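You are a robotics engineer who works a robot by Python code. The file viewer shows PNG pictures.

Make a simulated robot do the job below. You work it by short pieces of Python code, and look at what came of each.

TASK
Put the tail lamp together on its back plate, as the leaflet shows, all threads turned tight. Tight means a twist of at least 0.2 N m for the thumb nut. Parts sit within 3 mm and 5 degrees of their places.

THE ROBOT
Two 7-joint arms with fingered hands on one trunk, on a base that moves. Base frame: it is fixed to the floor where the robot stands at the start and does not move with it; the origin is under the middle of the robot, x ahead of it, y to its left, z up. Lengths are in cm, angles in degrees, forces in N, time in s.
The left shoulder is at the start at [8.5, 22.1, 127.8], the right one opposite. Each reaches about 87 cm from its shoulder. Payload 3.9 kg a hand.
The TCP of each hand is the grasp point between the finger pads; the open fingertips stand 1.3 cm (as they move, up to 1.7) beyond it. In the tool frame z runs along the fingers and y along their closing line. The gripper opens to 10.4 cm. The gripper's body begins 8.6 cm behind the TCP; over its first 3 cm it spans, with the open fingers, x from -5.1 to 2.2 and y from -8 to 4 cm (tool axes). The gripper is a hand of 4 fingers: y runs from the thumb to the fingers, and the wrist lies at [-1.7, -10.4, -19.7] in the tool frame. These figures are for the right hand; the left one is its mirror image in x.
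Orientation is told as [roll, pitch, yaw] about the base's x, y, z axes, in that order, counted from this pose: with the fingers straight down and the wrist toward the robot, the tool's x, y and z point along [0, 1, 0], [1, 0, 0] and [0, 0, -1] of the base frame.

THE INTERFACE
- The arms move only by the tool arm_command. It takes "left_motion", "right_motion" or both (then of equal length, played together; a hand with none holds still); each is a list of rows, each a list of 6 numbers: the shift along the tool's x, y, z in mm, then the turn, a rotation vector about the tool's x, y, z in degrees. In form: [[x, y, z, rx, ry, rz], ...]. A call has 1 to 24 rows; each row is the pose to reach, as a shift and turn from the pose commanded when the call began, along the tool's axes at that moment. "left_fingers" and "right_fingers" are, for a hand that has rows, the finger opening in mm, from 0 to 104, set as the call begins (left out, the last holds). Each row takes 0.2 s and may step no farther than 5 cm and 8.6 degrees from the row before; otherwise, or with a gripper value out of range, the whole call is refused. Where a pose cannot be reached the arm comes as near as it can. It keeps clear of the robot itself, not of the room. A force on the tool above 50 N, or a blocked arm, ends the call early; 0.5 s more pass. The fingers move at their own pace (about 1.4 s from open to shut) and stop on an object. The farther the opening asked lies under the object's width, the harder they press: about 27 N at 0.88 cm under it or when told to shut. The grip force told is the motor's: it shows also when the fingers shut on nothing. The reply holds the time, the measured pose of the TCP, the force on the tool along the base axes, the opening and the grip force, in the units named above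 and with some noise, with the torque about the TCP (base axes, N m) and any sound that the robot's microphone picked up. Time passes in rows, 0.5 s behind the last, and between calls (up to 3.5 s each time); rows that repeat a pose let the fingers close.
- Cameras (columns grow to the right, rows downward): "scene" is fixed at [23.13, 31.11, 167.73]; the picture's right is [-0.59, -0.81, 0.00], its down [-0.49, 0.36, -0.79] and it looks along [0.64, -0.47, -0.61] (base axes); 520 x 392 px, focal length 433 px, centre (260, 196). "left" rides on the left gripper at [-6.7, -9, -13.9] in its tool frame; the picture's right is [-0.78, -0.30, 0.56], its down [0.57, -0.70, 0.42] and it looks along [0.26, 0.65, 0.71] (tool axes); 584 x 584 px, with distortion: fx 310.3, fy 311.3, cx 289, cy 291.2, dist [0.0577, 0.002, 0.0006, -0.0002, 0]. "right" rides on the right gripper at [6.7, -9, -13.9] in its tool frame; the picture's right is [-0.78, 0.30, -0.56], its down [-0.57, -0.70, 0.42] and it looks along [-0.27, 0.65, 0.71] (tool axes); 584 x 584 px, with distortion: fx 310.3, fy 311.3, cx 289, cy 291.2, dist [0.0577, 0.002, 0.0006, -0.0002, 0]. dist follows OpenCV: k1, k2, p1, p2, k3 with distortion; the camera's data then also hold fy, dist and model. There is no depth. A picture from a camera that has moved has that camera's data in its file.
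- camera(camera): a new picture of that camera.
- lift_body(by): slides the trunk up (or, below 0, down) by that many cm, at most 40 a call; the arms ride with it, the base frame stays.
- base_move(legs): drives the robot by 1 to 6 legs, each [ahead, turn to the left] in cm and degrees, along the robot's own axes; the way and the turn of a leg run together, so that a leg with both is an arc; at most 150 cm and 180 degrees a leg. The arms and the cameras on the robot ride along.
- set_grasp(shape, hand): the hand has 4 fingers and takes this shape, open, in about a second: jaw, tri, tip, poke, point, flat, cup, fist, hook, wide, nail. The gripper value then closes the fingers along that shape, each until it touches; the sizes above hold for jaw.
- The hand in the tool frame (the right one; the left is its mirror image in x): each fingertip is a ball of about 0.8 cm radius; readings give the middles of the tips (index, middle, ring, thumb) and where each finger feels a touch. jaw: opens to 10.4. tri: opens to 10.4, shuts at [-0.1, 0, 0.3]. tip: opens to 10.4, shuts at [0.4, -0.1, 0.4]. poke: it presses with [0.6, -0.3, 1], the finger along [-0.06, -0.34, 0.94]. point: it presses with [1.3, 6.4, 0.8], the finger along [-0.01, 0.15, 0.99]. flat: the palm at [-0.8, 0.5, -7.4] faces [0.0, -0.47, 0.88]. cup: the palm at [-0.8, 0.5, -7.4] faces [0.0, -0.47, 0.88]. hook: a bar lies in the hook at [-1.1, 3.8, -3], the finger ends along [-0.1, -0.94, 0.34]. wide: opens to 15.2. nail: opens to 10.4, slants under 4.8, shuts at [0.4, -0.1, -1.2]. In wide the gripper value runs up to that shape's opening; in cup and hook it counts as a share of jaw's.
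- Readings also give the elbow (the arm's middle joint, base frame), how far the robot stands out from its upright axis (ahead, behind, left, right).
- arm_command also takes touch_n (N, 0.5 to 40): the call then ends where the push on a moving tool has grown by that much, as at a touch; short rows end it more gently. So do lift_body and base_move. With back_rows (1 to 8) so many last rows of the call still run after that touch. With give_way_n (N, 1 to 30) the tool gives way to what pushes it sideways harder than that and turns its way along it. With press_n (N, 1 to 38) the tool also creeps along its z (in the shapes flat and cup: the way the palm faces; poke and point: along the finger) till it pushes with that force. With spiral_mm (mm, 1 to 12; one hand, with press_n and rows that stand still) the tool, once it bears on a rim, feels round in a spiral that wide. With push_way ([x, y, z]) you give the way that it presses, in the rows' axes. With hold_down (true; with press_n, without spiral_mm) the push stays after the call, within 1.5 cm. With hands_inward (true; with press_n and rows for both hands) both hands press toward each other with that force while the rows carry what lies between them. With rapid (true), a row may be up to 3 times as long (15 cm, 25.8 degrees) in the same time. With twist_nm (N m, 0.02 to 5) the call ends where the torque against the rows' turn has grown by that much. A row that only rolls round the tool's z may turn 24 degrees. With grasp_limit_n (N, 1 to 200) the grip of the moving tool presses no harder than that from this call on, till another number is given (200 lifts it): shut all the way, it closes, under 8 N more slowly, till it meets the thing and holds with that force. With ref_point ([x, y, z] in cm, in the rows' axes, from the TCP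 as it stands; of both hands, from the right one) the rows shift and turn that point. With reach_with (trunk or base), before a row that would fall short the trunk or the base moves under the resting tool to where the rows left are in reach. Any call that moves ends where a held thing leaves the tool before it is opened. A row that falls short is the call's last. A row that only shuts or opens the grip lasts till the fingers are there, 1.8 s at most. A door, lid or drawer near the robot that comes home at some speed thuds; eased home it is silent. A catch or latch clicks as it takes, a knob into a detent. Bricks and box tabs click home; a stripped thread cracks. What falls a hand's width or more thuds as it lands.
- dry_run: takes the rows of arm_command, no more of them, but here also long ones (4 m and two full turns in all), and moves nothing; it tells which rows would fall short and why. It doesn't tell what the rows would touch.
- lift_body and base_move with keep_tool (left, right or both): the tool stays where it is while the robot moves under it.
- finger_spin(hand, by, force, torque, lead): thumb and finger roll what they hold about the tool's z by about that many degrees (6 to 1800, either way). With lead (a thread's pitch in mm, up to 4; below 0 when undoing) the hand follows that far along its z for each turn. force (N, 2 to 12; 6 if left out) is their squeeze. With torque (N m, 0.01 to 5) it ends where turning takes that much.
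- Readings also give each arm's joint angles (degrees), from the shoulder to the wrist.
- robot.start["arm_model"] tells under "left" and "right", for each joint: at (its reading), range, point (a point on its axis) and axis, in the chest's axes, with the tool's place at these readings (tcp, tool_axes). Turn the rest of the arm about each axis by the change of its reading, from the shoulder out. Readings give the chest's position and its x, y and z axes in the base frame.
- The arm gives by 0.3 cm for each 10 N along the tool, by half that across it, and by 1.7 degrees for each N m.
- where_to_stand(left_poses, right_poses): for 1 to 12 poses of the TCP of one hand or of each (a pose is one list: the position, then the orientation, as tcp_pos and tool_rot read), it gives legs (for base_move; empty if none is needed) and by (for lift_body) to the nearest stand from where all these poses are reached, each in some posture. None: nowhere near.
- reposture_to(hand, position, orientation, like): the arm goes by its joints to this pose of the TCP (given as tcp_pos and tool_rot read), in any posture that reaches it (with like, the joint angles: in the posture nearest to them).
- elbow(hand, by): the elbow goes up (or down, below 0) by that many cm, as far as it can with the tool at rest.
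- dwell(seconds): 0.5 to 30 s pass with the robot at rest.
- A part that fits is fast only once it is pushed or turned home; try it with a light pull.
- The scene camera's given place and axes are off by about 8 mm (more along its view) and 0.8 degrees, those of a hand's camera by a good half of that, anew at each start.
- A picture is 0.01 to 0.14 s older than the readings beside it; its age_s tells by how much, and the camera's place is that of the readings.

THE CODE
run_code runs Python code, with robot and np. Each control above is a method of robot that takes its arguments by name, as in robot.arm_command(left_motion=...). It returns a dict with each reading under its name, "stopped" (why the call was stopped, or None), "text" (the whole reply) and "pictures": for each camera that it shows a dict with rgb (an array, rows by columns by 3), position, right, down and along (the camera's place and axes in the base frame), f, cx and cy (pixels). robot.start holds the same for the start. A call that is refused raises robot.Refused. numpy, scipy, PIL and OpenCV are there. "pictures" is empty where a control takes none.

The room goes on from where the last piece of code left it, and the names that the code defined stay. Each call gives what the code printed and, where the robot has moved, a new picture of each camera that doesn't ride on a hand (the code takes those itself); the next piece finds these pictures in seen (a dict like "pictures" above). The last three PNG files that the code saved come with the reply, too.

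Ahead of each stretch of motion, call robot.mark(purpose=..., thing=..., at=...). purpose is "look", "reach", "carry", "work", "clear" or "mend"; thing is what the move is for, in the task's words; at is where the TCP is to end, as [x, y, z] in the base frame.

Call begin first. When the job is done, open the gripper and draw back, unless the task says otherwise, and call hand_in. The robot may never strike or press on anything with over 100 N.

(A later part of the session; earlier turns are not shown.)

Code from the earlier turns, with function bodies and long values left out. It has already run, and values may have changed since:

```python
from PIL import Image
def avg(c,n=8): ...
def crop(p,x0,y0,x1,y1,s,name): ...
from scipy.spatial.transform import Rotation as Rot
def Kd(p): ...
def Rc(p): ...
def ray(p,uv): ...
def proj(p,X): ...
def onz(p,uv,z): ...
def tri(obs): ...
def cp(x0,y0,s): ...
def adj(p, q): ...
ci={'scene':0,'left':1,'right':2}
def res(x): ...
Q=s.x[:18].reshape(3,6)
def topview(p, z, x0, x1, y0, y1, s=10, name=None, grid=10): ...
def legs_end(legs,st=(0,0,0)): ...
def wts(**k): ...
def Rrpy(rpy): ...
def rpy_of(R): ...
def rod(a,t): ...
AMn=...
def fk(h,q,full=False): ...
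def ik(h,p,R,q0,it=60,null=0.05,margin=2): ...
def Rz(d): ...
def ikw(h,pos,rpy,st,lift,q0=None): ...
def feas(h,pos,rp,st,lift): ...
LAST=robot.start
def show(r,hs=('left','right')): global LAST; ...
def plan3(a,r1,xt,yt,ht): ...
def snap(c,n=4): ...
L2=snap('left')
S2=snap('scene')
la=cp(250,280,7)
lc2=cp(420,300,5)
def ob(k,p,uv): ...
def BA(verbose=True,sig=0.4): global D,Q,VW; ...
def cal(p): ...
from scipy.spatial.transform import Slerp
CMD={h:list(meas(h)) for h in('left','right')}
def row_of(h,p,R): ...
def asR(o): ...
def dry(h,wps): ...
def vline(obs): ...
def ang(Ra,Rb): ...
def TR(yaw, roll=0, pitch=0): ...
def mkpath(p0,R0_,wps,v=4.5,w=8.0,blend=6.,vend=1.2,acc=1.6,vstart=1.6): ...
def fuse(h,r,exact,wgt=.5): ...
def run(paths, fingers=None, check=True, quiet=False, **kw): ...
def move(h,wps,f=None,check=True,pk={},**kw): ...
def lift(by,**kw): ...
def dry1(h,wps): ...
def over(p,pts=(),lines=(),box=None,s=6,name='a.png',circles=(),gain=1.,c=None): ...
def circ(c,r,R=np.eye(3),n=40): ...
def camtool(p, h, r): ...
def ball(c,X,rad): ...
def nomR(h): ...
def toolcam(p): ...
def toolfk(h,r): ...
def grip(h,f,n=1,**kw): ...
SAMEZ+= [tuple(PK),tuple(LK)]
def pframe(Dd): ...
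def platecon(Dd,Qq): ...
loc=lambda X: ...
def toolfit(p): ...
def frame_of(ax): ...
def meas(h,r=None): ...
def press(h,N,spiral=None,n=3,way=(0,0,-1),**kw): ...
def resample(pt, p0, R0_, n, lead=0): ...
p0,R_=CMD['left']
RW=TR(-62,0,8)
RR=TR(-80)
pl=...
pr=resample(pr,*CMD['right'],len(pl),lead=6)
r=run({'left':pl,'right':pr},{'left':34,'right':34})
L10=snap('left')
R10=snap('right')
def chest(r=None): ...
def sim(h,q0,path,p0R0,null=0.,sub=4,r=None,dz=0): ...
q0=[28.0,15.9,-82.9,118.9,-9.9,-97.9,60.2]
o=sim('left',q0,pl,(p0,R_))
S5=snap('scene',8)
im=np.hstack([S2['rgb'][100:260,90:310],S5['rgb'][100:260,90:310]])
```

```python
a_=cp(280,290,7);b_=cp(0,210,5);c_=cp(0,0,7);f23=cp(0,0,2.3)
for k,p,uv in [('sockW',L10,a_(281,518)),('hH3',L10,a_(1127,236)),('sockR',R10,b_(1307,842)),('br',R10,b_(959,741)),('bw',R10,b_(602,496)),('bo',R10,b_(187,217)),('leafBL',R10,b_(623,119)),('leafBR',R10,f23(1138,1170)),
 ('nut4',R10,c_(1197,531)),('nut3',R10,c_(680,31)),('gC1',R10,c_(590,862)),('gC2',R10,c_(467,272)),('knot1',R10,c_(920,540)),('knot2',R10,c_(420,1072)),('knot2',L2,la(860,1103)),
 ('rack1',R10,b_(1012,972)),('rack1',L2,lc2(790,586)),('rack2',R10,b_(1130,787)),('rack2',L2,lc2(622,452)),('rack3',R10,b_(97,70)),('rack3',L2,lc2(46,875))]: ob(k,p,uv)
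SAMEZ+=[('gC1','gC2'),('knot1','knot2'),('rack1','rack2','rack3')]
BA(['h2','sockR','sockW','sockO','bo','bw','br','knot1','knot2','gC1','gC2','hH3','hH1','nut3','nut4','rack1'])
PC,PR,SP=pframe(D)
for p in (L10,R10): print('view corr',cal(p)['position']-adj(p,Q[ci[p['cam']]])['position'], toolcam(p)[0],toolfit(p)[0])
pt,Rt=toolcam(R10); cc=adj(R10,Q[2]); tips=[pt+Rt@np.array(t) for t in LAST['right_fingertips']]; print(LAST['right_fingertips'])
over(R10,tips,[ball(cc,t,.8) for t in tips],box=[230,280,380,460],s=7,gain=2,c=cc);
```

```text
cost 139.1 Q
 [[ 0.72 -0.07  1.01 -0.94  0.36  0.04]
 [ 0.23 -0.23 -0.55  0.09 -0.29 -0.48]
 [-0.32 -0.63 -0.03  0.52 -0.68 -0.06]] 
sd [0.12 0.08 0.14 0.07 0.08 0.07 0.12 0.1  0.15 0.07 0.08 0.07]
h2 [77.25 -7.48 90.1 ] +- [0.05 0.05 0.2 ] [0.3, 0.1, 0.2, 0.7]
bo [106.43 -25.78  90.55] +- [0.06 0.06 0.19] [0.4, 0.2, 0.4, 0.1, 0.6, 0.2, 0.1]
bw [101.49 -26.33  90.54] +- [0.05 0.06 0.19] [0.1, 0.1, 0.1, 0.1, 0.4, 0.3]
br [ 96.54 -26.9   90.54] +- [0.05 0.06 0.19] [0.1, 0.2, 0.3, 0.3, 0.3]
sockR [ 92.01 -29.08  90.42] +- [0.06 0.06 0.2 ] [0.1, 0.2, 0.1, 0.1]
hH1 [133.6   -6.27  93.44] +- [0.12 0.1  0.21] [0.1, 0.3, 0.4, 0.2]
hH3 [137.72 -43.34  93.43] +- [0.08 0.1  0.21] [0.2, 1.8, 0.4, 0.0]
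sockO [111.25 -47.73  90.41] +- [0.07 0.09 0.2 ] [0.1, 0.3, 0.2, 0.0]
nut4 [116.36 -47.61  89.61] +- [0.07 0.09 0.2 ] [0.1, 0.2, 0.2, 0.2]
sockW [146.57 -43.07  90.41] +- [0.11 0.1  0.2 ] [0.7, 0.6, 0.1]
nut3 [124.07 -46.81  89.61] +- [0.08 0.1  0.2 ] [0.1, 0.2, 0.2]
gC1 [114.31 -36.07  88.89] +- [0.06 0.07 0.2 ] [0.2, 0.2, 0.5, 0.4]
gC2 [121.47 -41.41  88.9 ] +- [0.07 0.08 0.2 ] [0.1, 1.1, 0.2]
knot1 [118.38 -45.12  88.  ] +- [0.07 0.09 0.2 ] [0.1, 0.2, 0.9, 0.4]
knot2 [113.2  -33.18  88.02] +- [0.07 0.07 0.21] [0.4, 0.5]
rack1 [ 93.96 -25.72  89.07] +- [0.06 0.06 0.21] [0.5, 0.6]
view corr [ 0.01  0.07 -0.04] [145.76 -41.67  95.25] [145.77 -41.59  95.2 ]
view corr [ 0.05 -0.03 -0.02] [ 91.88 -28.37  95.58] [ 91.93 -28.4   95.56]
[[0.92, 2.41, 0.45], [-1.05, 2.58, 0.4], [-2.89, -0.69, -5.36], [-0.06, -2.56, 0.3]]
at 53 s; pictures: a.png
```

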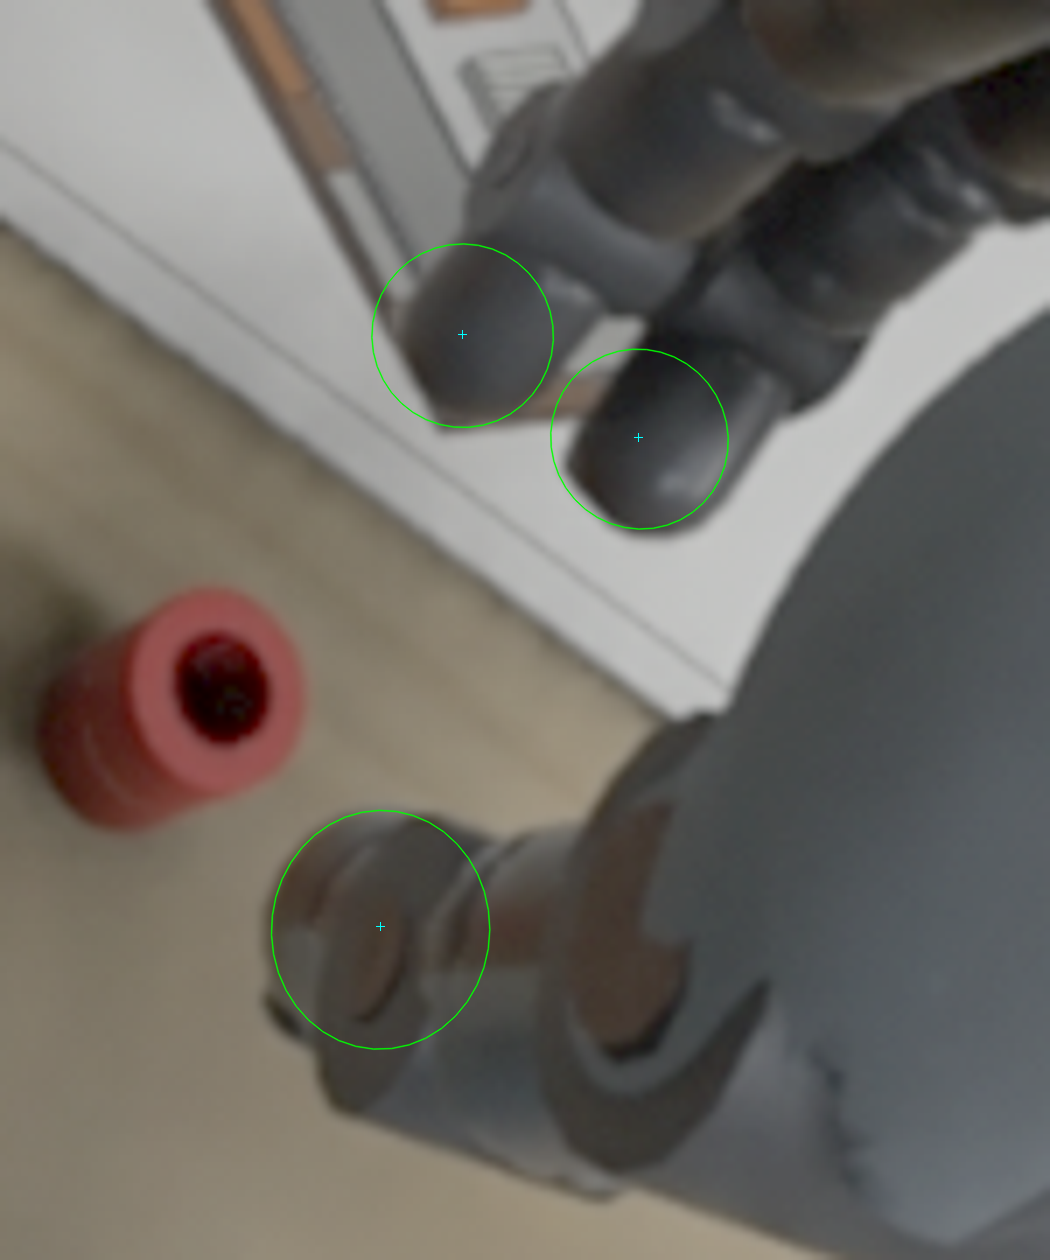

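```python
def sync(p):
    # set the tracked pose from a fitted picture
    h=p['cam']; a,R=toolfit(p); CMD[h][0]=a
sync(L10);sync(R10)
RW=TR(-62,0,5)
gW=D['sockW']-[0,0,.55]-RW@[0.2,-0.1,0.4]; gR=D['sockR']-[0,0,.55]-RR@[-0.15,-0.1,0.4]; print(gW,gR)
pk=dict(v=1.3,blend=1.5,vend=.5,vstart=.8,acc=.5)
pl=mkpath(*CMD['left'],[(gW+[0,0,2.6],RW),(gW,RW)],**pk); pr=mkpath(*CMD['right'],[(gR+[0,0,2.6],RR),(gR,RR)],**pk)
n=max(len(pl),len(pr))
r=run({'left':resample(pl,*CMD['left'],n),'right':resample(pr,*CMD['right'],n)},touch_n=4)
L11=snap('left');R11=snap('right')
a,_=over(L11,[D['sockW']],[circ(D['sockW'],1),circ(D['sockW']-[0,0,2.2],1)],box=[225,285,345,415],s=7,gain=1.5,name=None);b,_=over(R11,[D['sockR']],[circ(D['sockR'],1),circ(D['sockR']-[0,0,2.2],1)],box=[235,285,355,415],s=7,gain=1.8,name=None)
Image.fromarray(np.hstack([a,b])).save('a.png')
```

```text
[146.42 -43.22  90.27] [ 92.18 -29.15  90.27]
t 55.6 stopped: None base [88.53, 25.73, -93.2] chest [88.5, 25.87, 127.17]
  left [146.43, -43.34, 90.42] [0.2, -5.0, -62.1] F [0.8, -0.4, 0.3] T [0.01, -0.01, 0.0] gap 3.43 gf 0.1 q [32.1, 37.5, 7.7, 49.3, 18.7, -49.7, 15.3] elb [125.48, -1.18, 110.09]
  right [92.31, -29.38, 90.31] [-0.1, 0.0, -80.0] F [0.8, -0.5, 0.3] T [-0.03, 0.02, 0.02] gap 3.4 gf 0.0 q [54.9, 27.7, -61.8, 88.8, -149.7, 68.9, -122.5] elb [57.61, -5.53, 113.96]
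  + left joints allow a turn about the tool's z of [30.0, -50.0]
  + right joints allow a turn about the tool's z of [110.0, -40.0]
  err [ 0.06 -0.03  0.11] [ 0.19 -0.08 -0.07]
  err [ 0.14 -0.18 -0.  ] [ 0.06 -0.02  0.  ]
at 56 s; pictures: scene, a.png
```

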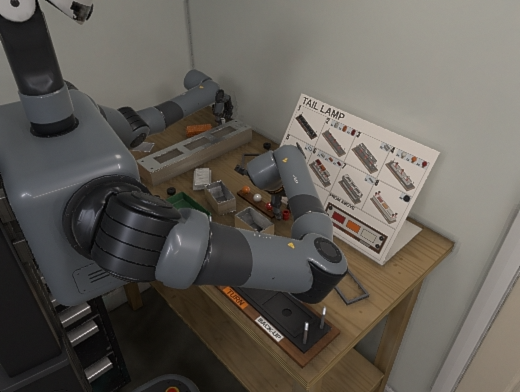

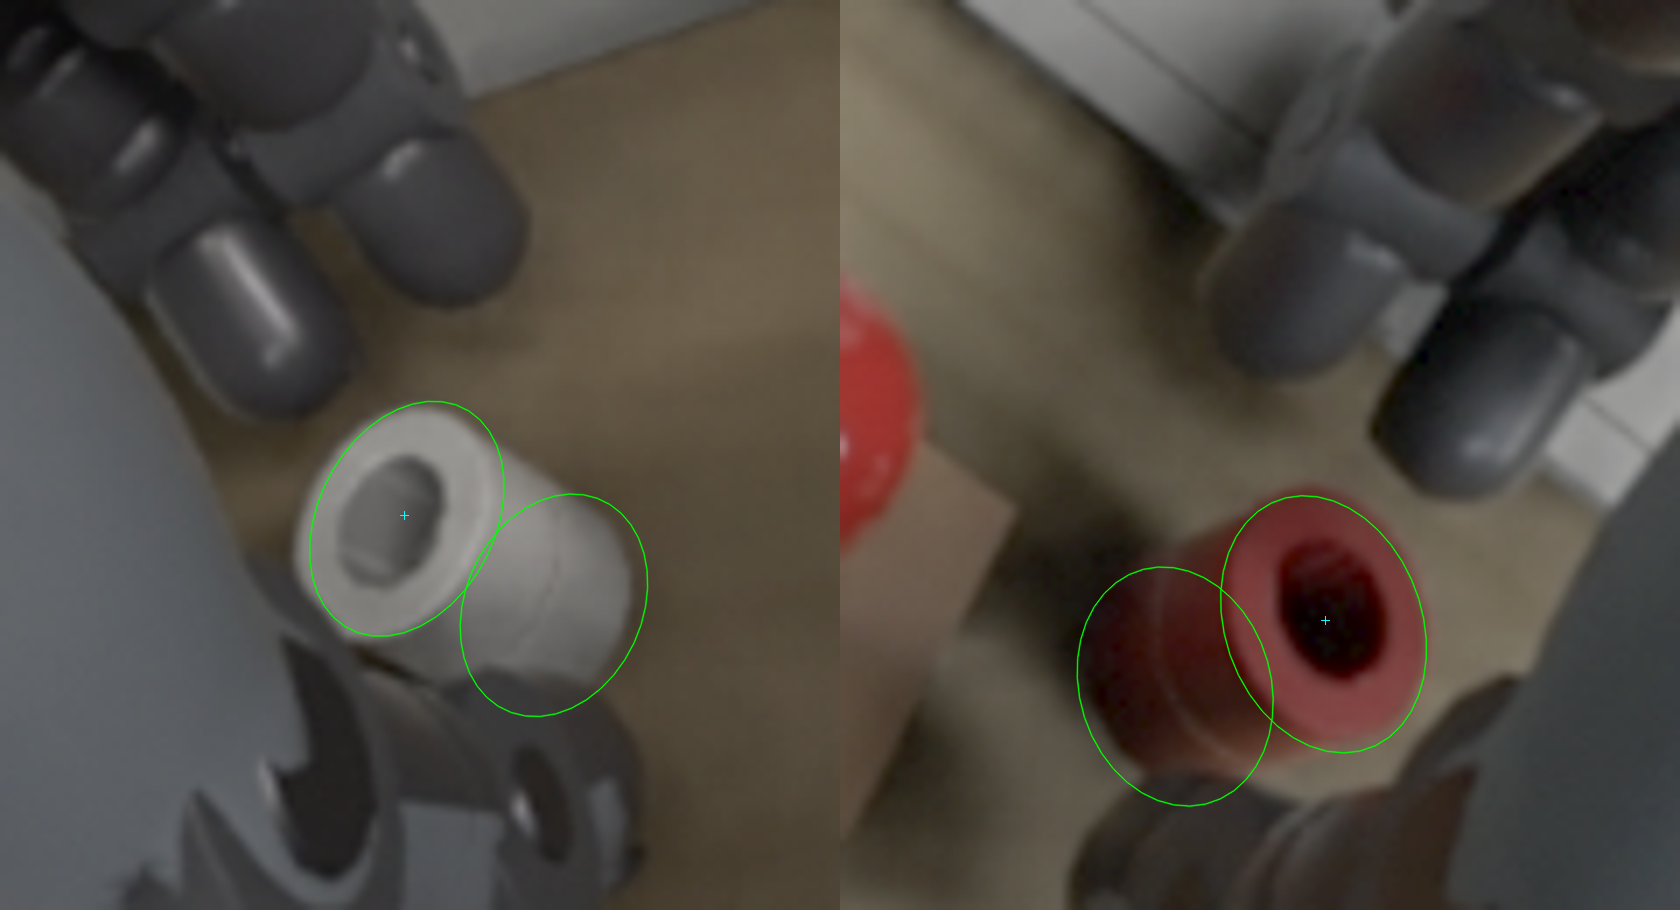

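```python
ob('sockW',L11,cp(225,285,7)(391,522)); ob('sockR',R11,cp(235,285,7)(1333-840,610))
r=robot.arm_command(left_motion=[[0]*6],right_motion=[[0]*6],left_fingers=0,right_fingers=0,grasp_limit_n=12); show(r)
L12=snap('left');R12=snap('right')
a,_=over(L12,[D['sockW']],[circ(D['sockW'],1),circ(D['sockW']-[0,0,2.2],1)],box=[245,315,335,405],s=10,gain=1.5,name=None);b,_=over(R12,[D['sockR']],[circ(D['sockR'],1),circ(D['sockR']-[0,0,2.2],1)],box=[245,315,335,405],s=10,gain=1.8,name=None)
Image.fromarray(np.hstack([a,b])).save('a.png')
```

```text
t 57.5 stopped: None base [88.53, 25.73, -93.2] chest [88.48, 25.88, 127.17]
  left [146.44, -43.32, 90.47] [0.2, -5.0, -62.1] F [0.2, -0.1, 1.4] T [0.0, 0.03, 0.01] gap 0.78 gf 8.2 q [32.0, 37.6, 7.7, 49.4, 18.7, -49.7, 15.4] elb [125.48, -1.18, 110.09]
  right [92.3, -29.39, 90.28] [-0.1, 0.0, -80.0] F [-0.4, 0.1, 0.6] T [0.0, 0.0, 0.02] gap 0.95 gf 11.9 q [54.9, 27.7, -61.9, 88.7, -149.7, 68.8, -122.5] elb [57.61, -5.53, 113.96]
  + left_mean force [0.21, 0.11, 0.36]
  + left_touch [[-0.44, 0.33, 0.47], [1.0, 0.56, 0.38], None, [0.05, -1.11, 0.43]]
  + right_mean force [0.0, -0.09, 0.27]
  + right_touch [[0.42, 0.64, 0.41], [-0.64, 0.73, 0.37], None, [0.06, -0.94, 0.3]]
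  + left joints allow a turn about the tool's z of [30.0, -50.0]
  + right joints allow a turn about the tool's z of [110.0, -40.0]
at 57 s; pictures: scene, a.png
```

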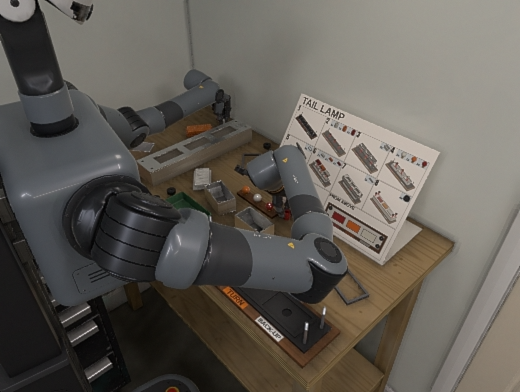

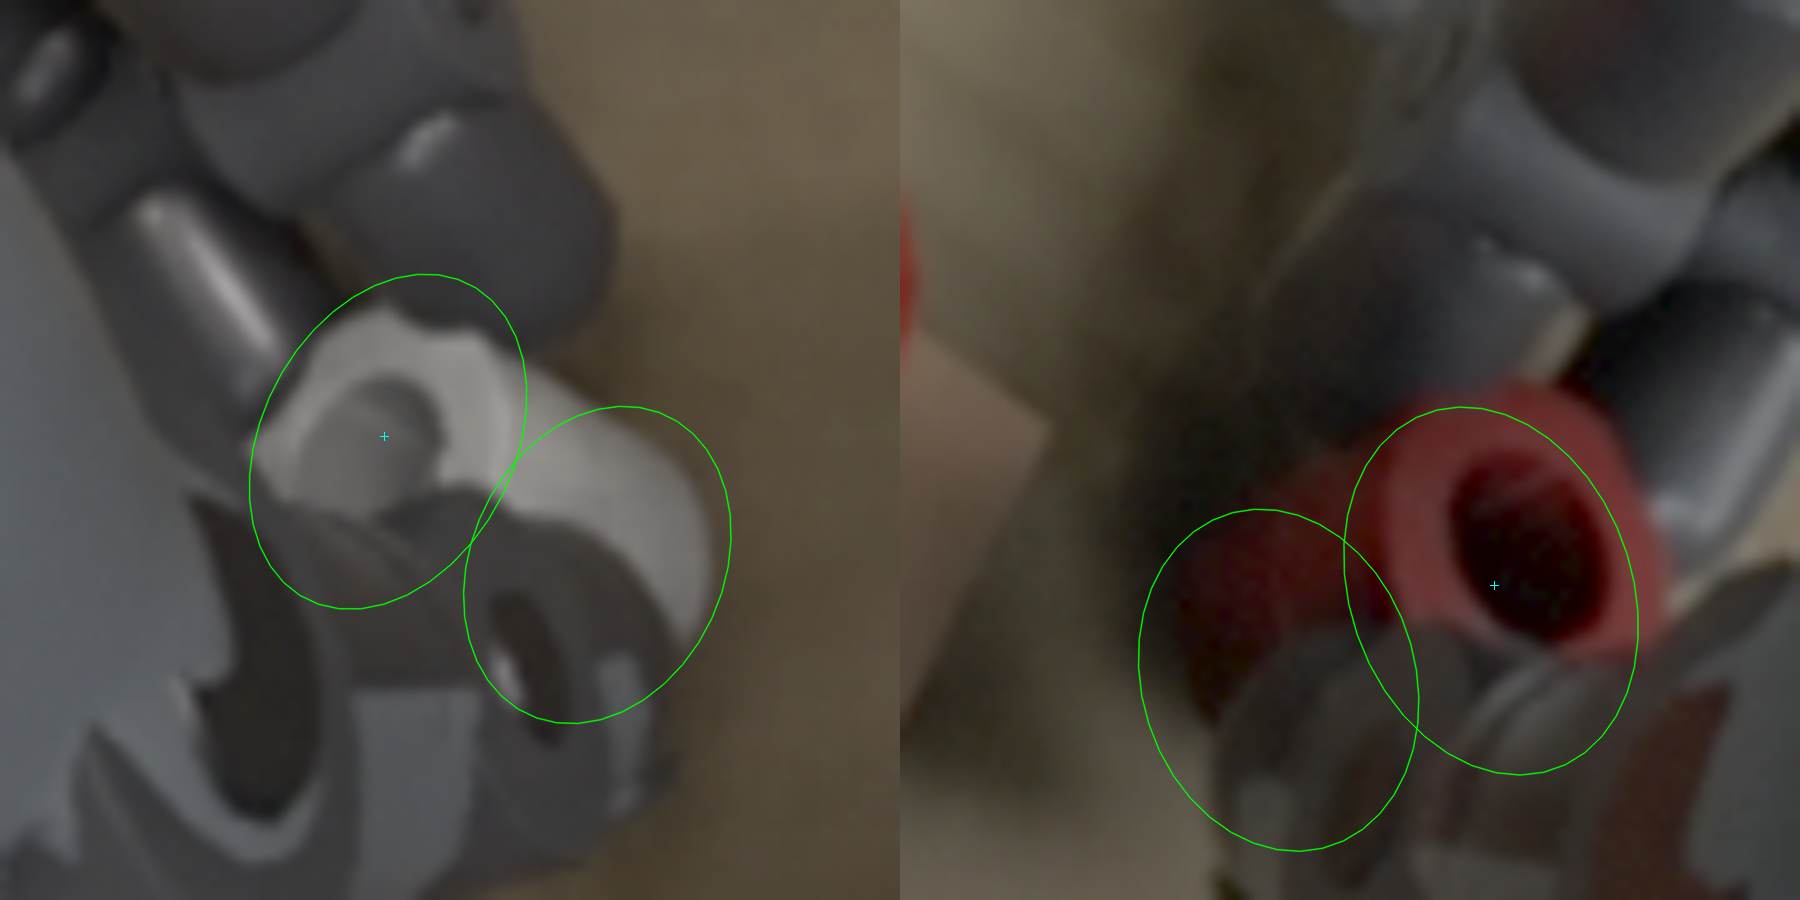

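```python
def segdist(a,b,X):
    t=np.clip((X-a)@(b-a)/((b-a)@(b-a)),0,1); return np.linalg.norm(a+t[:,None]*(b-a)-X,axis=1)
BU=np.array([np.cos(np.radians(6.5)),np.sin(np.radians(6.5)),0]); BV=np.array([-BU[1],BU[0],0])
c0=np.array([121.5,19.5,95.5])
OBST={'chest':np.array([c0+BU*i+BV*j for i in range(0,45,2) for j in range(0,50,2)]),
 'studs':np.array([D[k] for k in('studA','studB','studC','studD')]),
 'bench':np.array([[x,y,93.5] for x in range(55,170,2) for y in np.arange(-50,-3+.11*(x-53),2)]),
 'leaf':np.array([D['leafBL']+(D['leafBR']-D['leafBL'])*a+(D['leafTL']-D['leafBL'])*b for a in np.linspace(0,1,22) for b in np.linspace(0,1,16)])}
def report(h,path,q0=None,start=None,dz=0,full=False):
    o=sim(h,q0 or LAST[h+'_joint angles'],path,start or CMD[h],dz=dz); m={}
    for k,X in OBST.items(): m[k]=round(min(min(segdist(e,w,X).min(),segdist(s_,e,X).min()) for q,er,s_,e,w in o),1)
    qs=np.array([x[0] for x in o]); rg=AMn[h]['rng']
    print(h,'rows',len(path),'link-axis dist',{k:float(v) for k,v in m.items()},'min elbow z %.1f'%min(x[3][2] for x in o),'ikerr %.1f'%max(x[1] for x in o),'margins',np.minimum(qs-rg[:,0],rg[:,1]-qs).min(0).astype(int),'end q',qs[-1].astype(int),'elb',o[-1][3].round(0))
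    if full:
        for (q,e,s_,el,w),(p,_) in zip(o,path): print(p.round(0),q.round(0),round(e,1),'elb',el.round(0),'wr',w.round(0))
    return list(qs[-1])
pt,Rt=toolcam(L12); Xs=onz(cal(L12),cp(245,315,10)(370,465),D['sockW'][2]); HL=Rt.T@(Xs-[0,0,2.2]-pt)
pt,Rt=toolcam(R12); Xs=onz(cal(R12),cp(245,315,10)(1530-900,548),D['sockR'][2]); HR=Rt.T@(Xs-[0,0,2.2]-pt); print(HL,HR)
sl=(CMD['left'][0]+[0,0,10],RW); sr=(CMD['right'][0]+[0,0,10],RR)
for yaw in(-84,-70):
    Rp=TR(yaw); pp=D['h1']+[0,0,2]-Rp@HR
    report('right',mkpath(*sr,[(pp+[0,-2,6],Rp),(pp,Rp),(pp-[0,0,2.5],Rp)]),start=sr,dz=10)
for yaw in(-120,-100):
    Rp=TR(yaw,0,5); pp=D['h3']+[0,0,2]-Rp@HL
    report('left',mkpath(*sl,[([128,-30,101],TR(-72,0,5)),([100,-24,101],TR(-90,0,5)),(pp+[3,-4,7],Rp),(pp,Rp),(pp-[0,0,2.5],Rp)],v=4.8),start=sl,dz=10,full=yaw==-120)
```

```text
[ 0.28 -0.41  2.2 ] [-0.39  0.02  2.02]
right rows 9 link-axis dist {'chest': 42.0, 'studs': 18.7, 'bench': 18.3, 'leaf': 29.5} min elbow z 121.7 ikerr 1.6 margins [108  52  47  15   1  25  51] end q [  61   31  -99  119 -163   81  -73] elb [ 56.  -6. 126.]
right rows 9 link-axis dist {'chest': 44.4, 'studs': 20.0, 'bench': 18.4, 'leaf': 29.5} min elbow z 122.1 ikerr 3.2 margins [107  52  48  14   1  37  50] end q [  60   37  -98  121 -163   71  -86] elb [ 54.  -5. 127.]
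left rows 23 link-axis dist {'chest': 14.2, 'studs': 18.6, 'bench': 17.2, 'leaf': 30.7} min elbow z 108.1 ikerr 0.0 margins [ 58  15  79  22 131  39 124] end q [  0  -7 -67  85 -32 -61  47] elb [104.  17. 109.]
[145. -42. 100.] [ 28.  36.   9.  56.  18. -52.  17.] 0.0 elb [125.   0. 119.] wr [141. -31. 119.]
[143. -41. 100.] [ 22.  34.  10.  67.  16. -56.  18.] 0.0 elb [125.   3. 117.] wr [139. -29. 119.]
[139. -38. 101.] [ 14.  31.  10.  81.  14. -61.  20.] 0.0 elb [125.   7. 114.] wr [136. -26. 119.]
[135. -35. 101.] [  8.  28.   9.  92.  12. -64.  22.] 0.0 elb [124.  10. 113.] wr [132. -23. 119.]
[131. -33. 101.] [  2.  25.   8. 101.  10. -67.  23.] 0.0 elb [123.  13. 111.] wr [129. -21. 120.]
[127. -30. 101.] [ -2.  22.   5. 109.   7. -69.  24.] 0.0 elb [121.  15. 110.] wr [125. -18. 120.]
[123. -29. 101.] [ -5.  20.   1. 114.   4. -70.  25.] 0.0 elb [120.  17. 110.] wr [121. -17. 120.]
[118. -28. 101.] [ -6.  17.  -4. 117.  -0. -71.  26.] 0.0 elb [119.  17. 109.] wr [118. -16. 120.]
[114. -27. 101.] [ -7.  15. -10. 120.  -4. -72.  27.] 0.0 elb [118.  18. 109.] wr [114. -15. 120.]
[109. -26. 101.] [ -7.  13. -16. 121.  -8. -73.  28.] 0.0 elb [116.  18. 109.] wr [110. -14. 120.]
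[105. -25. 101.] [ -8.  11. -22. 122. -12. -74.  29.] 0.0 elb [115.  19. 109.] wr [106. -13. 120.]
[100. -24. 101.] [ -7.   9. -28. 121. -16. -74.  31.] 0.0 elb [114.  19. 108.] wr [102. -12. 120.]
[ 96. -23. 101.] [ -7.   8. -33. 121. -19. -75.  31.] 0.0 elb [113.  19. 108.] wr [ 98. -11. 120.]
[ 92. -21. 101.] [ -7.   6. -39. 120. -21. -75.  32.] 0.0 elb [112.  19. 108.] wr [ 95.  -9. 120.]
[ 87. -19. 101.] [ -6.   4. -44. 118. -23. -75.  32.] 0.0 elb [110.  18. 108.] wr [ 91.  -8. 120.]
[ 83. -18. 101.] [ -4.   2. -49. 115. -25. -76.  33.] 0.0 elb [109.  18. 108.] wr [ 88.  -7. 120.]
[ 79. -16. 101.] [ -3.  -1. -54. 112. -26. -76.  33.] 0.0 elb [108.  17. 108.] wr [ 84.  -5. 120.]
[ 74. -15. 101.] [ -0.  -4. -58. 107. -26. -75.  34.] 0.0 elb [106.  17. 108.] wr [ 81.  -4. 120.]
[ 70. -13. 101.] [  1.  -7. -61. 102. -26. -74.  35.] 0.0 elb [104.  16. 109.] wr [ 77.  -3. 119.]
[ 67. -11.  98.] [  0.  -8. -65.  96. -29. -70.  39.] 0.0 elb [104.  17. 109.] wr [ 75.  -1. 116.]
[66. -9. 95.] [ -1.  -8. -67.  91. -31. -66.  44.] 0.0 elb [104.  17. 109.] wr [ 74.   0. 114.]
[66. -9. 93.] [ -1.  -8. -67.  88. -33. -63.  46.] 0.0 elb [104.  17. 109.] wr [ 73.   1. 112.]
[66. -9. 92.] [ -1.  -7. -67.  86. -33. -62.  47.] 0.0 elb [104.  17. 109.] wr [ 73.   1. 110.]
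left rows 23 link-axis dist {'chest': 14.2, 'studs': 19.3, 'bench': 17.7, 'leaf': 30.7} min elbow z 108.1 ikerr 0.0 margins [ 58   8  78  22 118  34 103] end q [ -1 -14 -68  77 -45 -71  68] elb [101.  18. 110.]
at 57 s; pictures: none, as the robot has not moved
```

```python
robot.mark(purpose='carry',thing='red socket and white socket',at=[88.2,-6.3,91.6])
r=lift(10)
L13=snap('left');R13=snap('right')
def heldview(p,H,ax,box,s=10,g=1.6,rad=1.,hh=2.2):
    pt,Rt=toolcam(p); b=pt+Rt@H; a=Rt@ax; F=frame_of(a)
    return over(p,[b+hh*a],[circ(b,rad,F),circ(b+hh*a,rad,F)],box=box,s=s,gain=g,name=None,c=adj(p,Q[ci[p['cam']]]))[0]
AXL=toolcam(L12)[1].T@[0,0,1]; AXR=toolcam(R12)[1].T@[0,0,1]
Image.fromarray(np.hstack([heldview(L13,HL,AXL,[245,315,335,405]),heldview(R13,HR,AXR,[245,315,335,405])])).save('a.png')
for yaw in(-90,-80,-70):
    Rp=TR(yaw); pp=D['h1']+[0,0,2]-Rp@HR
    print(dry('right',mkpath(*CMD['right'],[(pp+[0,-2,6],Rp),(pp,Rp),(pp-[0,0,2.5],Rp)])).split('\n')[0])
```

```text
t 59.3 stopped: None base [88.53, 25.73, -93.2] chest [88.48, 25.78, 137.0]
  left [146.36, -43.38, 100.36] [0.2, -4.9, -62.1] F [-0.8, 0.1, -1.0] T [0.01, 0.0, 0.02] gap 0.79 gf 8.5 q [31.7, 38.0, 7.0, 50.0, 19.2, -50.0, 16.0] elb [125.74, -1.21, 120.09]
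  right [92.41, -29.46, 100.32] [-0.1, 0.0, -80.0] F [-0.3, 0.1, -0.2] T [-0.02, 0.01, 0.01] gap 0.96 gf 12.0 q [54.8, 27.7, -61.5, 88.9, -149.6, 69.1, -122.8] elb [57.31, -5.5, 123.67]
  + left_touch [[-0.39, 0.4, 0.41], [0.99, 0.57, 0.42], None, [0.11, -1.06, 0.41]]
  + right_touch [[0.38, 0.53, 0.38], [-0.72, 0.8, 0.38], None, [0.01, -0.9, 0.35]]
every row is in reach
every row is in reach
every row is in reach
at 59 s; pictures: scene, a.png
```

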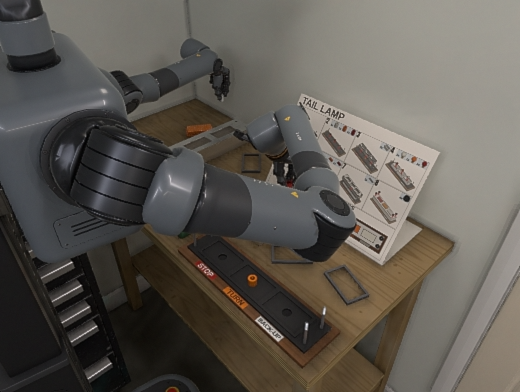

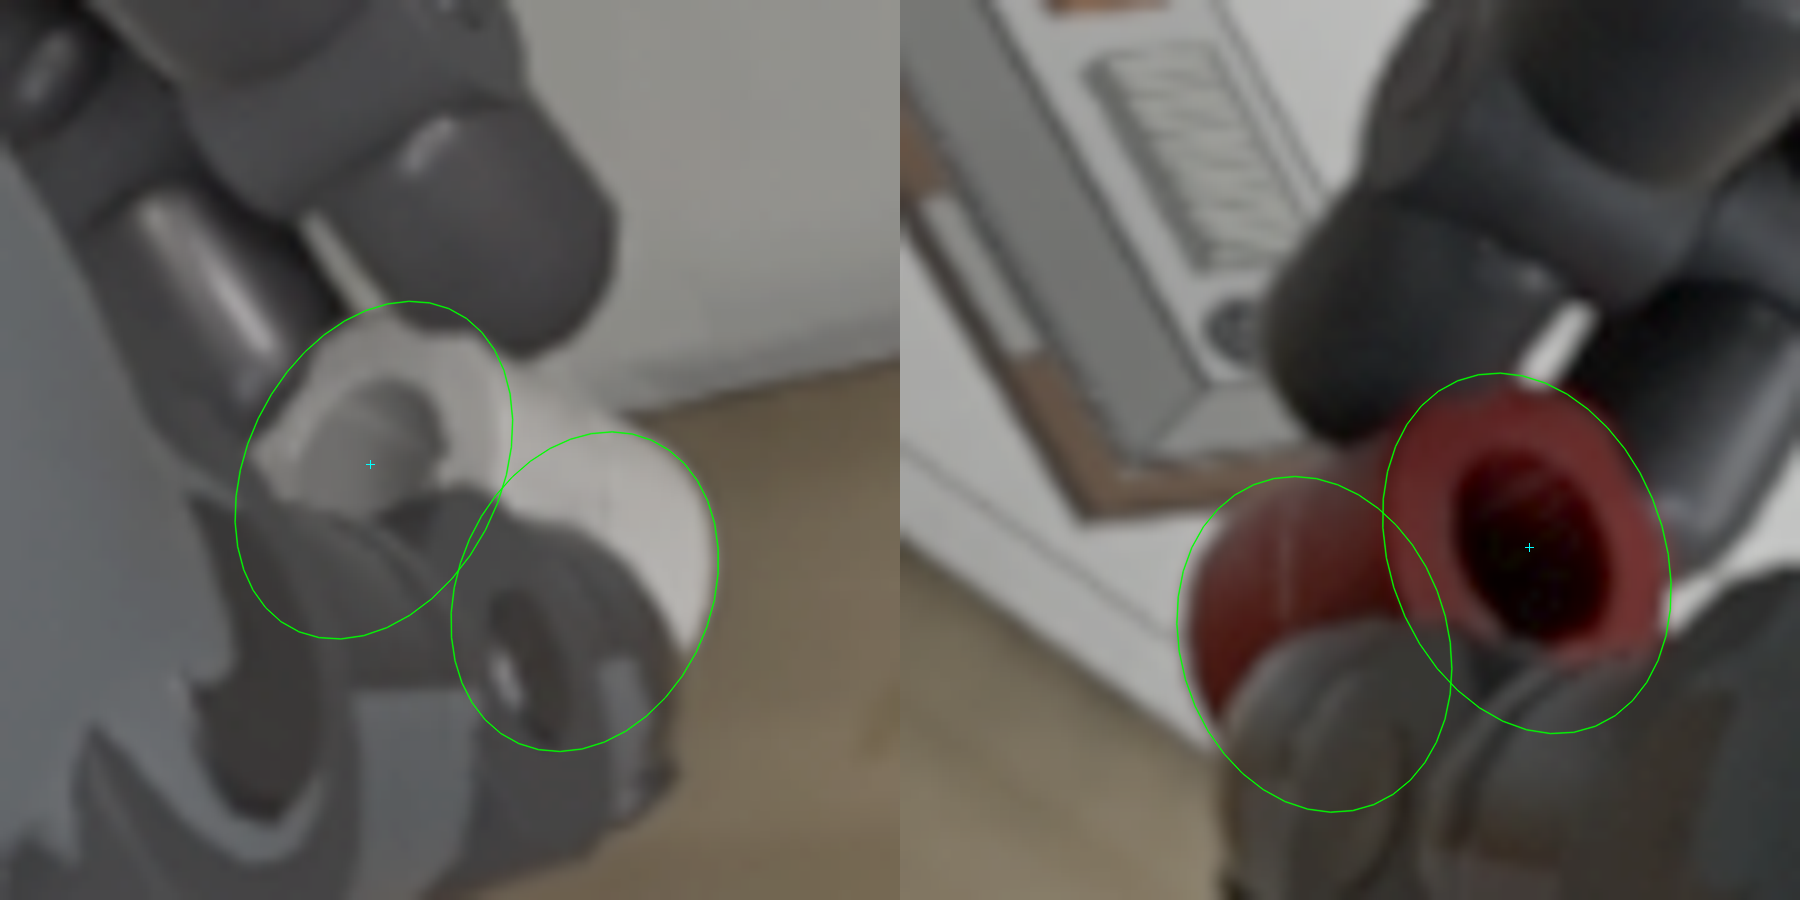

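```python
Rp=TR(-84); pp=D['h1']+[0,0,1.8]-Rp@HR
pr=mkpath(*CMD['right'],[(pp+[0.3,-2,6],Rp),(pp,Rp)],v=3.5)
pl=mkpath(*CMD['left'],[([128,-30,102],TR(-72,0,5))],v=3.5); n=max(len(pl),len(pr))
pl=resample(pl,*CMD['left'],n);pr=resample(pr,*CMD['right'],n)
report('left',pl);report('right',pr)
r=run({'left':pl,'right':pr})
R14=snap('right'); L14=snap('left')
def rect(c,R,a,b): return np.array(c)+np.array([[a,b,0],[a,-b,0],[-a,-b,0],[-a,b,0],[a,b,0]])@R.T
def platelines():
    L=[]
    for i in(1,0,-1): c=PC+PR@[SP*i,0,0]; L+=[circ(c,1.05),rect(c+[0,0,.33],PR,4.85,2.74)]
    for k in 'ABCD': X=D['stud'+k]; L+=[circ(X,.3,n=13),circ([X[0],X[1],PC[2]],.3,n=13)]
    L+=[[D['l2'+c] for c in('FL','FR','NR','NL','FL')],[D['l3'+c] for c in('FL','FR','NR','NL','FL')]]
    return L
over(R14,[],platelines(),box=[0,150,480,584],s=3,gain=1.8); crop(L14,0,0,584,584,2,'b.png')
```

```text
left rows 10 link-axis dist {'chest': 15.7, 'studs': 33.5, 'bench': 19.5, 'leaf': 33.3} min elbow z 110.6 ikerr 0.0 margins [ 63  46 137  33 145  44 147] end q [ -2  23   5 110   8 -70  24] elb [122.  15. 111.]
right rows 10 link-axis dist {'chest': 42.9, 'studs': 20.5, 'bench': 20.6, 'leaf': 29.3} min elbow z 121.2 ikerr 1.4 margins [110  51  53  16   1  24  51] end q [  58   34  -93  123 -163   85  -79] elb [ 54.  -5. 125.]
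t 61.7 stopped: None base [88.53, 25.73, -93.2] chest [88.41, 25.78, 137.1]
  left [127.97, -29.88, 102.02] [-0.1, -5.0, -71.8] F [0.4, 0.3, -0.1] T [0.0, 0.01, -0.01] gap 0.75 gf 8.8 q [-2.6, 23.5, 5.6, 110.8, 8.3, -70.0, 24.4] elb [121.8, 15.4, 110.64]
  right [88.61, -6.02, 94.16] [0.2, 0.0, -84.2] F [-0.2, -0.7, -0.5] T [-0.01, -0.03, 0.01] gap 0.96 gf 11.8 q [57.9, 34.7, -92.8, 123.7, -163.9, 85.3, -79.0] elb [54.6, -5.08, 125.6]
  + left_touch [[-0.43, 0.37, 0.4], [1.02, 0.66, 0.38], None, [0.25, -1.12, 0.41]]
  + right_touch [[0.36, 0.73, 0.42], [-0.62, 0.87, 0.4], None, [0.01, -0.87, 0.33]]
  + left joints allow a turn about the tool's z of [220.0, -180.0]
  + right joints allow a turn about the tool's z of [320.0, -150.0]
  err [ 0.02  0.19 -0.02] [0.   0.15 0.17]
  err [0.15 0.08 0.22] [ 0.12 -0.27 -0.11]
at 62 s; pictures: scene, a.png, b.png
```

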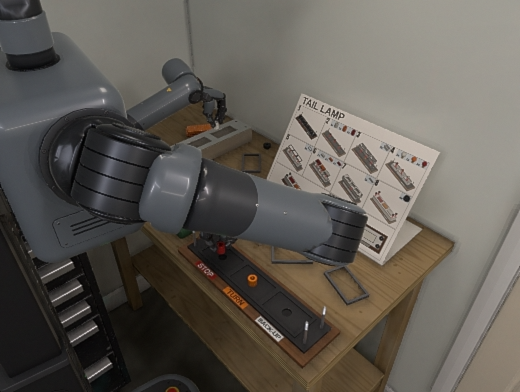

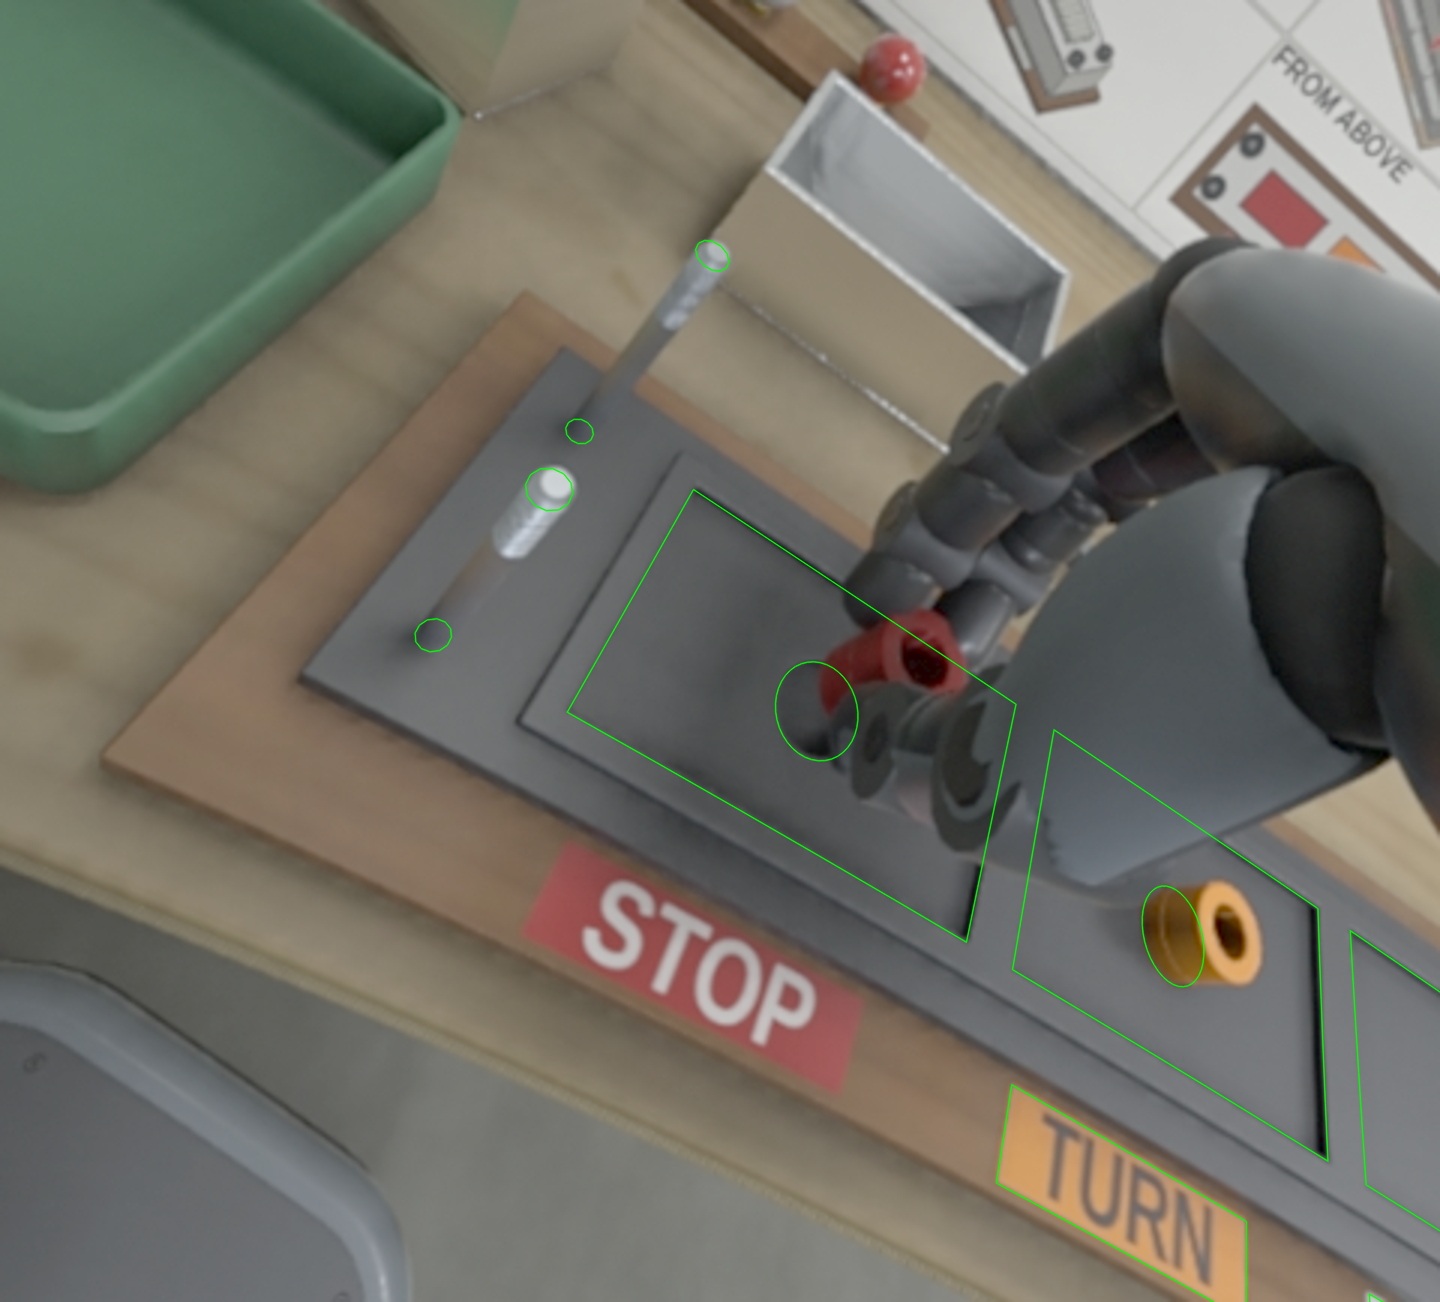

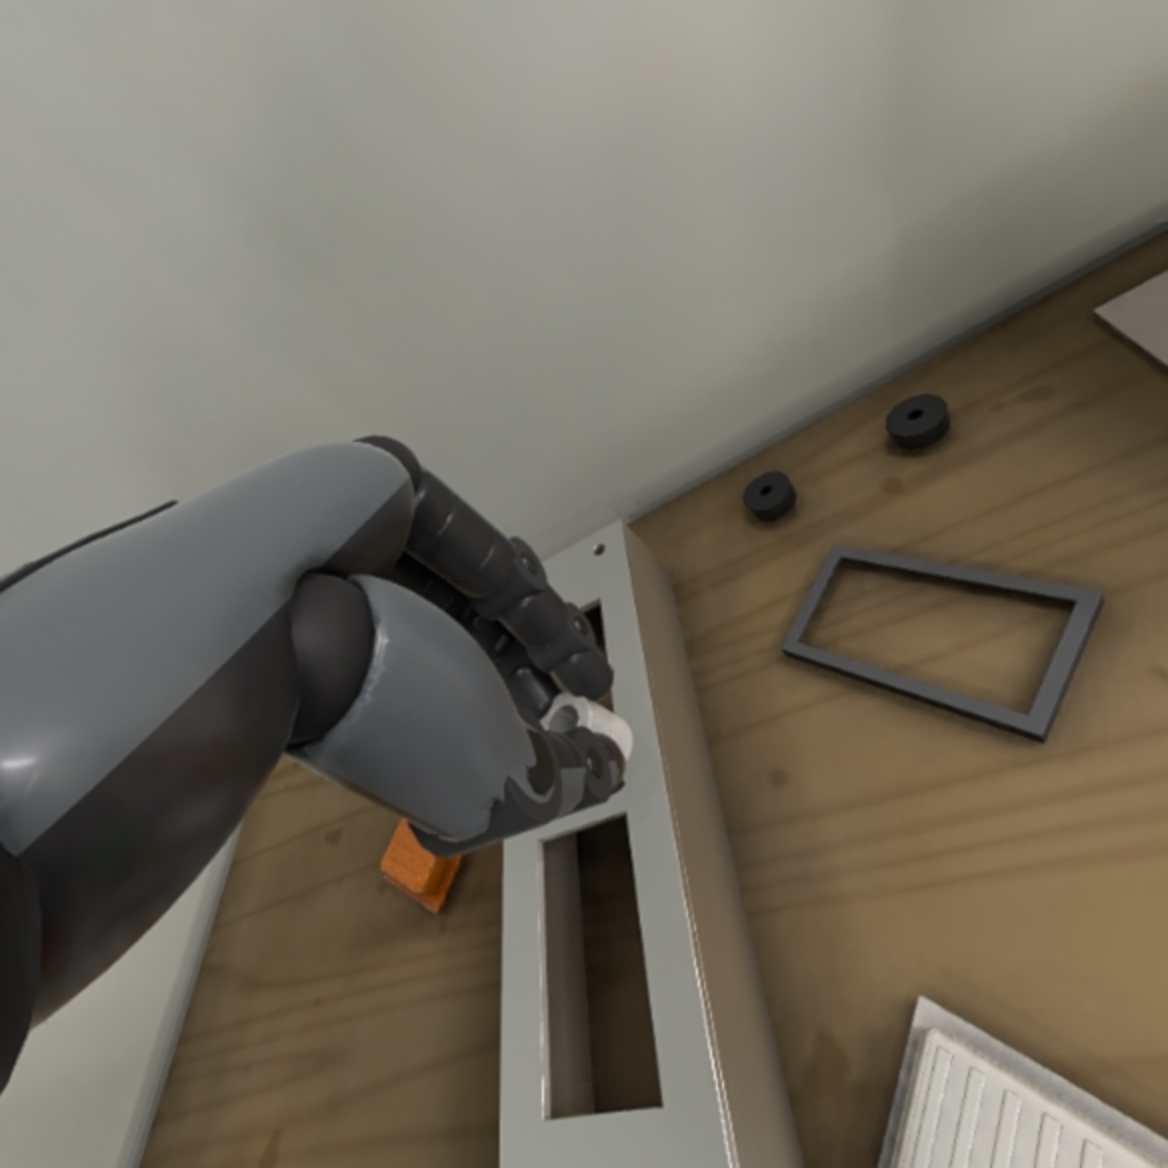

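```python
pt,Rt=toolcam(R14); b=pt+Rt@HR; a=Rt@AXR; F=frame_of(a); print(b-D['h1'],a)
i1,_=over(R14,[b+2.2*a],[circ(b,1,F),circ(b+2.2*a,1,F),circ(D['h1'],1.05)],box=[250,340,330,410],s=12,gain=2.2,name=None)
i2,_=over(R14,[D['h2']+[0,0,1.7]],[circ(D['h2']+[0,0,1.7],1),circ(D['h2'],1.05)],box=[370,425,430,495],s=12,gain=1.5,name=None)
Image.fromarray(np.hstack([i1,i2])).save('a.png')
```

```text
[0.16 0.09 2.02] [-0. -0.  1.]
at 62 s; pictures: a.png
```

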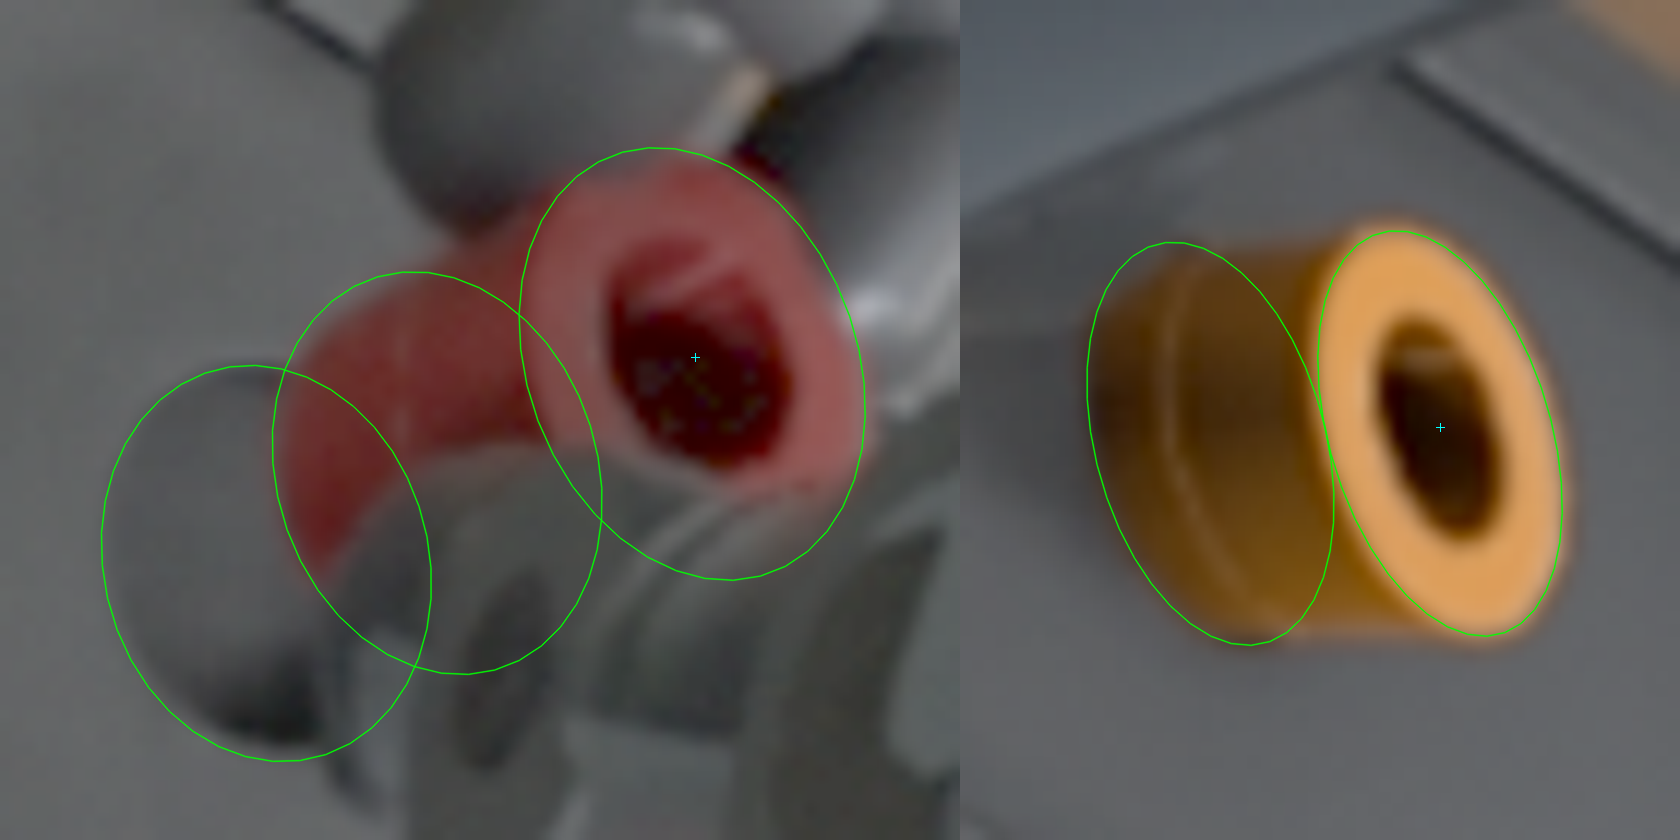

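```python
def lower(h,d,over_=.6,tn=4,clear=.7,**kw):
    # d: world shift that brings the held part's underside to the rim, centred
    p0=CMD[h][0].copy(); R_=CMD[h][1]; a,_=meas(h)
    r=move(h,[(p0+[d[0],d[1],d[2]+clear],R_),(p0+[d[0],d[1],d[2]-over_],R_)],touch_n=tn,pk=dict(v=.5,blend=.3,vend=.2,vstart=.5,acc=.12),**kw)
    b,_=meas(h); print('  went',b-a,' past rim %.2f'%(d[2]-(b-a)[2])); return r
r=lower('right',D['h1']-b,over_=.7)
R15=snap('right')
over(R15,[D['h1']+[0,0,1.7]],[circ(D['h1']+[0,0,1.7],1),circ(D['h1'],1.05)],box=[250,335,335,410],s=12,gain=2.2);
```

```text
rows 7
t 63.5 stopped: stopped in row 7 (right hand): the force on the tool changed by as much as was asked; the commanded pose now lies on the row's line, as far along as the tool got base [88.53, 25.73, -93.2] chest [88.43, 25.87, 136.91]
  right [88.4, -6.21, 92.04] [0.2, 0.1, -84.2] F [0.3, -0.2, -0.2] T [-0.03, 0.0, 0.04] gap 1.0 gf 11.6 q [61.9, 32.4, -98.5, 120.2, -163.4, 82.0, -73.6] elb [55.94, -6.41, 126.1]
  + left_touch [[-0.43, 0.45, 0.47], [1.02, 0.62, 0.4], None, [0.18, -1.13, 0.38]]
  + right_touch [[0.4, 0.69, 0.39], [-0.73, 0.86, 0.4], None, [0.01, -0.84, 0.33]]
  + right joints allow a turn about the tool's z of [320.0, -150.0]
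  + stopped in row 7 (right hand) the force on the tool changed by as much as was asked; the commanded pose now lies on the row's line, as far along as the tool got
  went [-0.17 -0.28 -2.24]  past rim 0.22
at 64 s; pictures: scene, a.png
```

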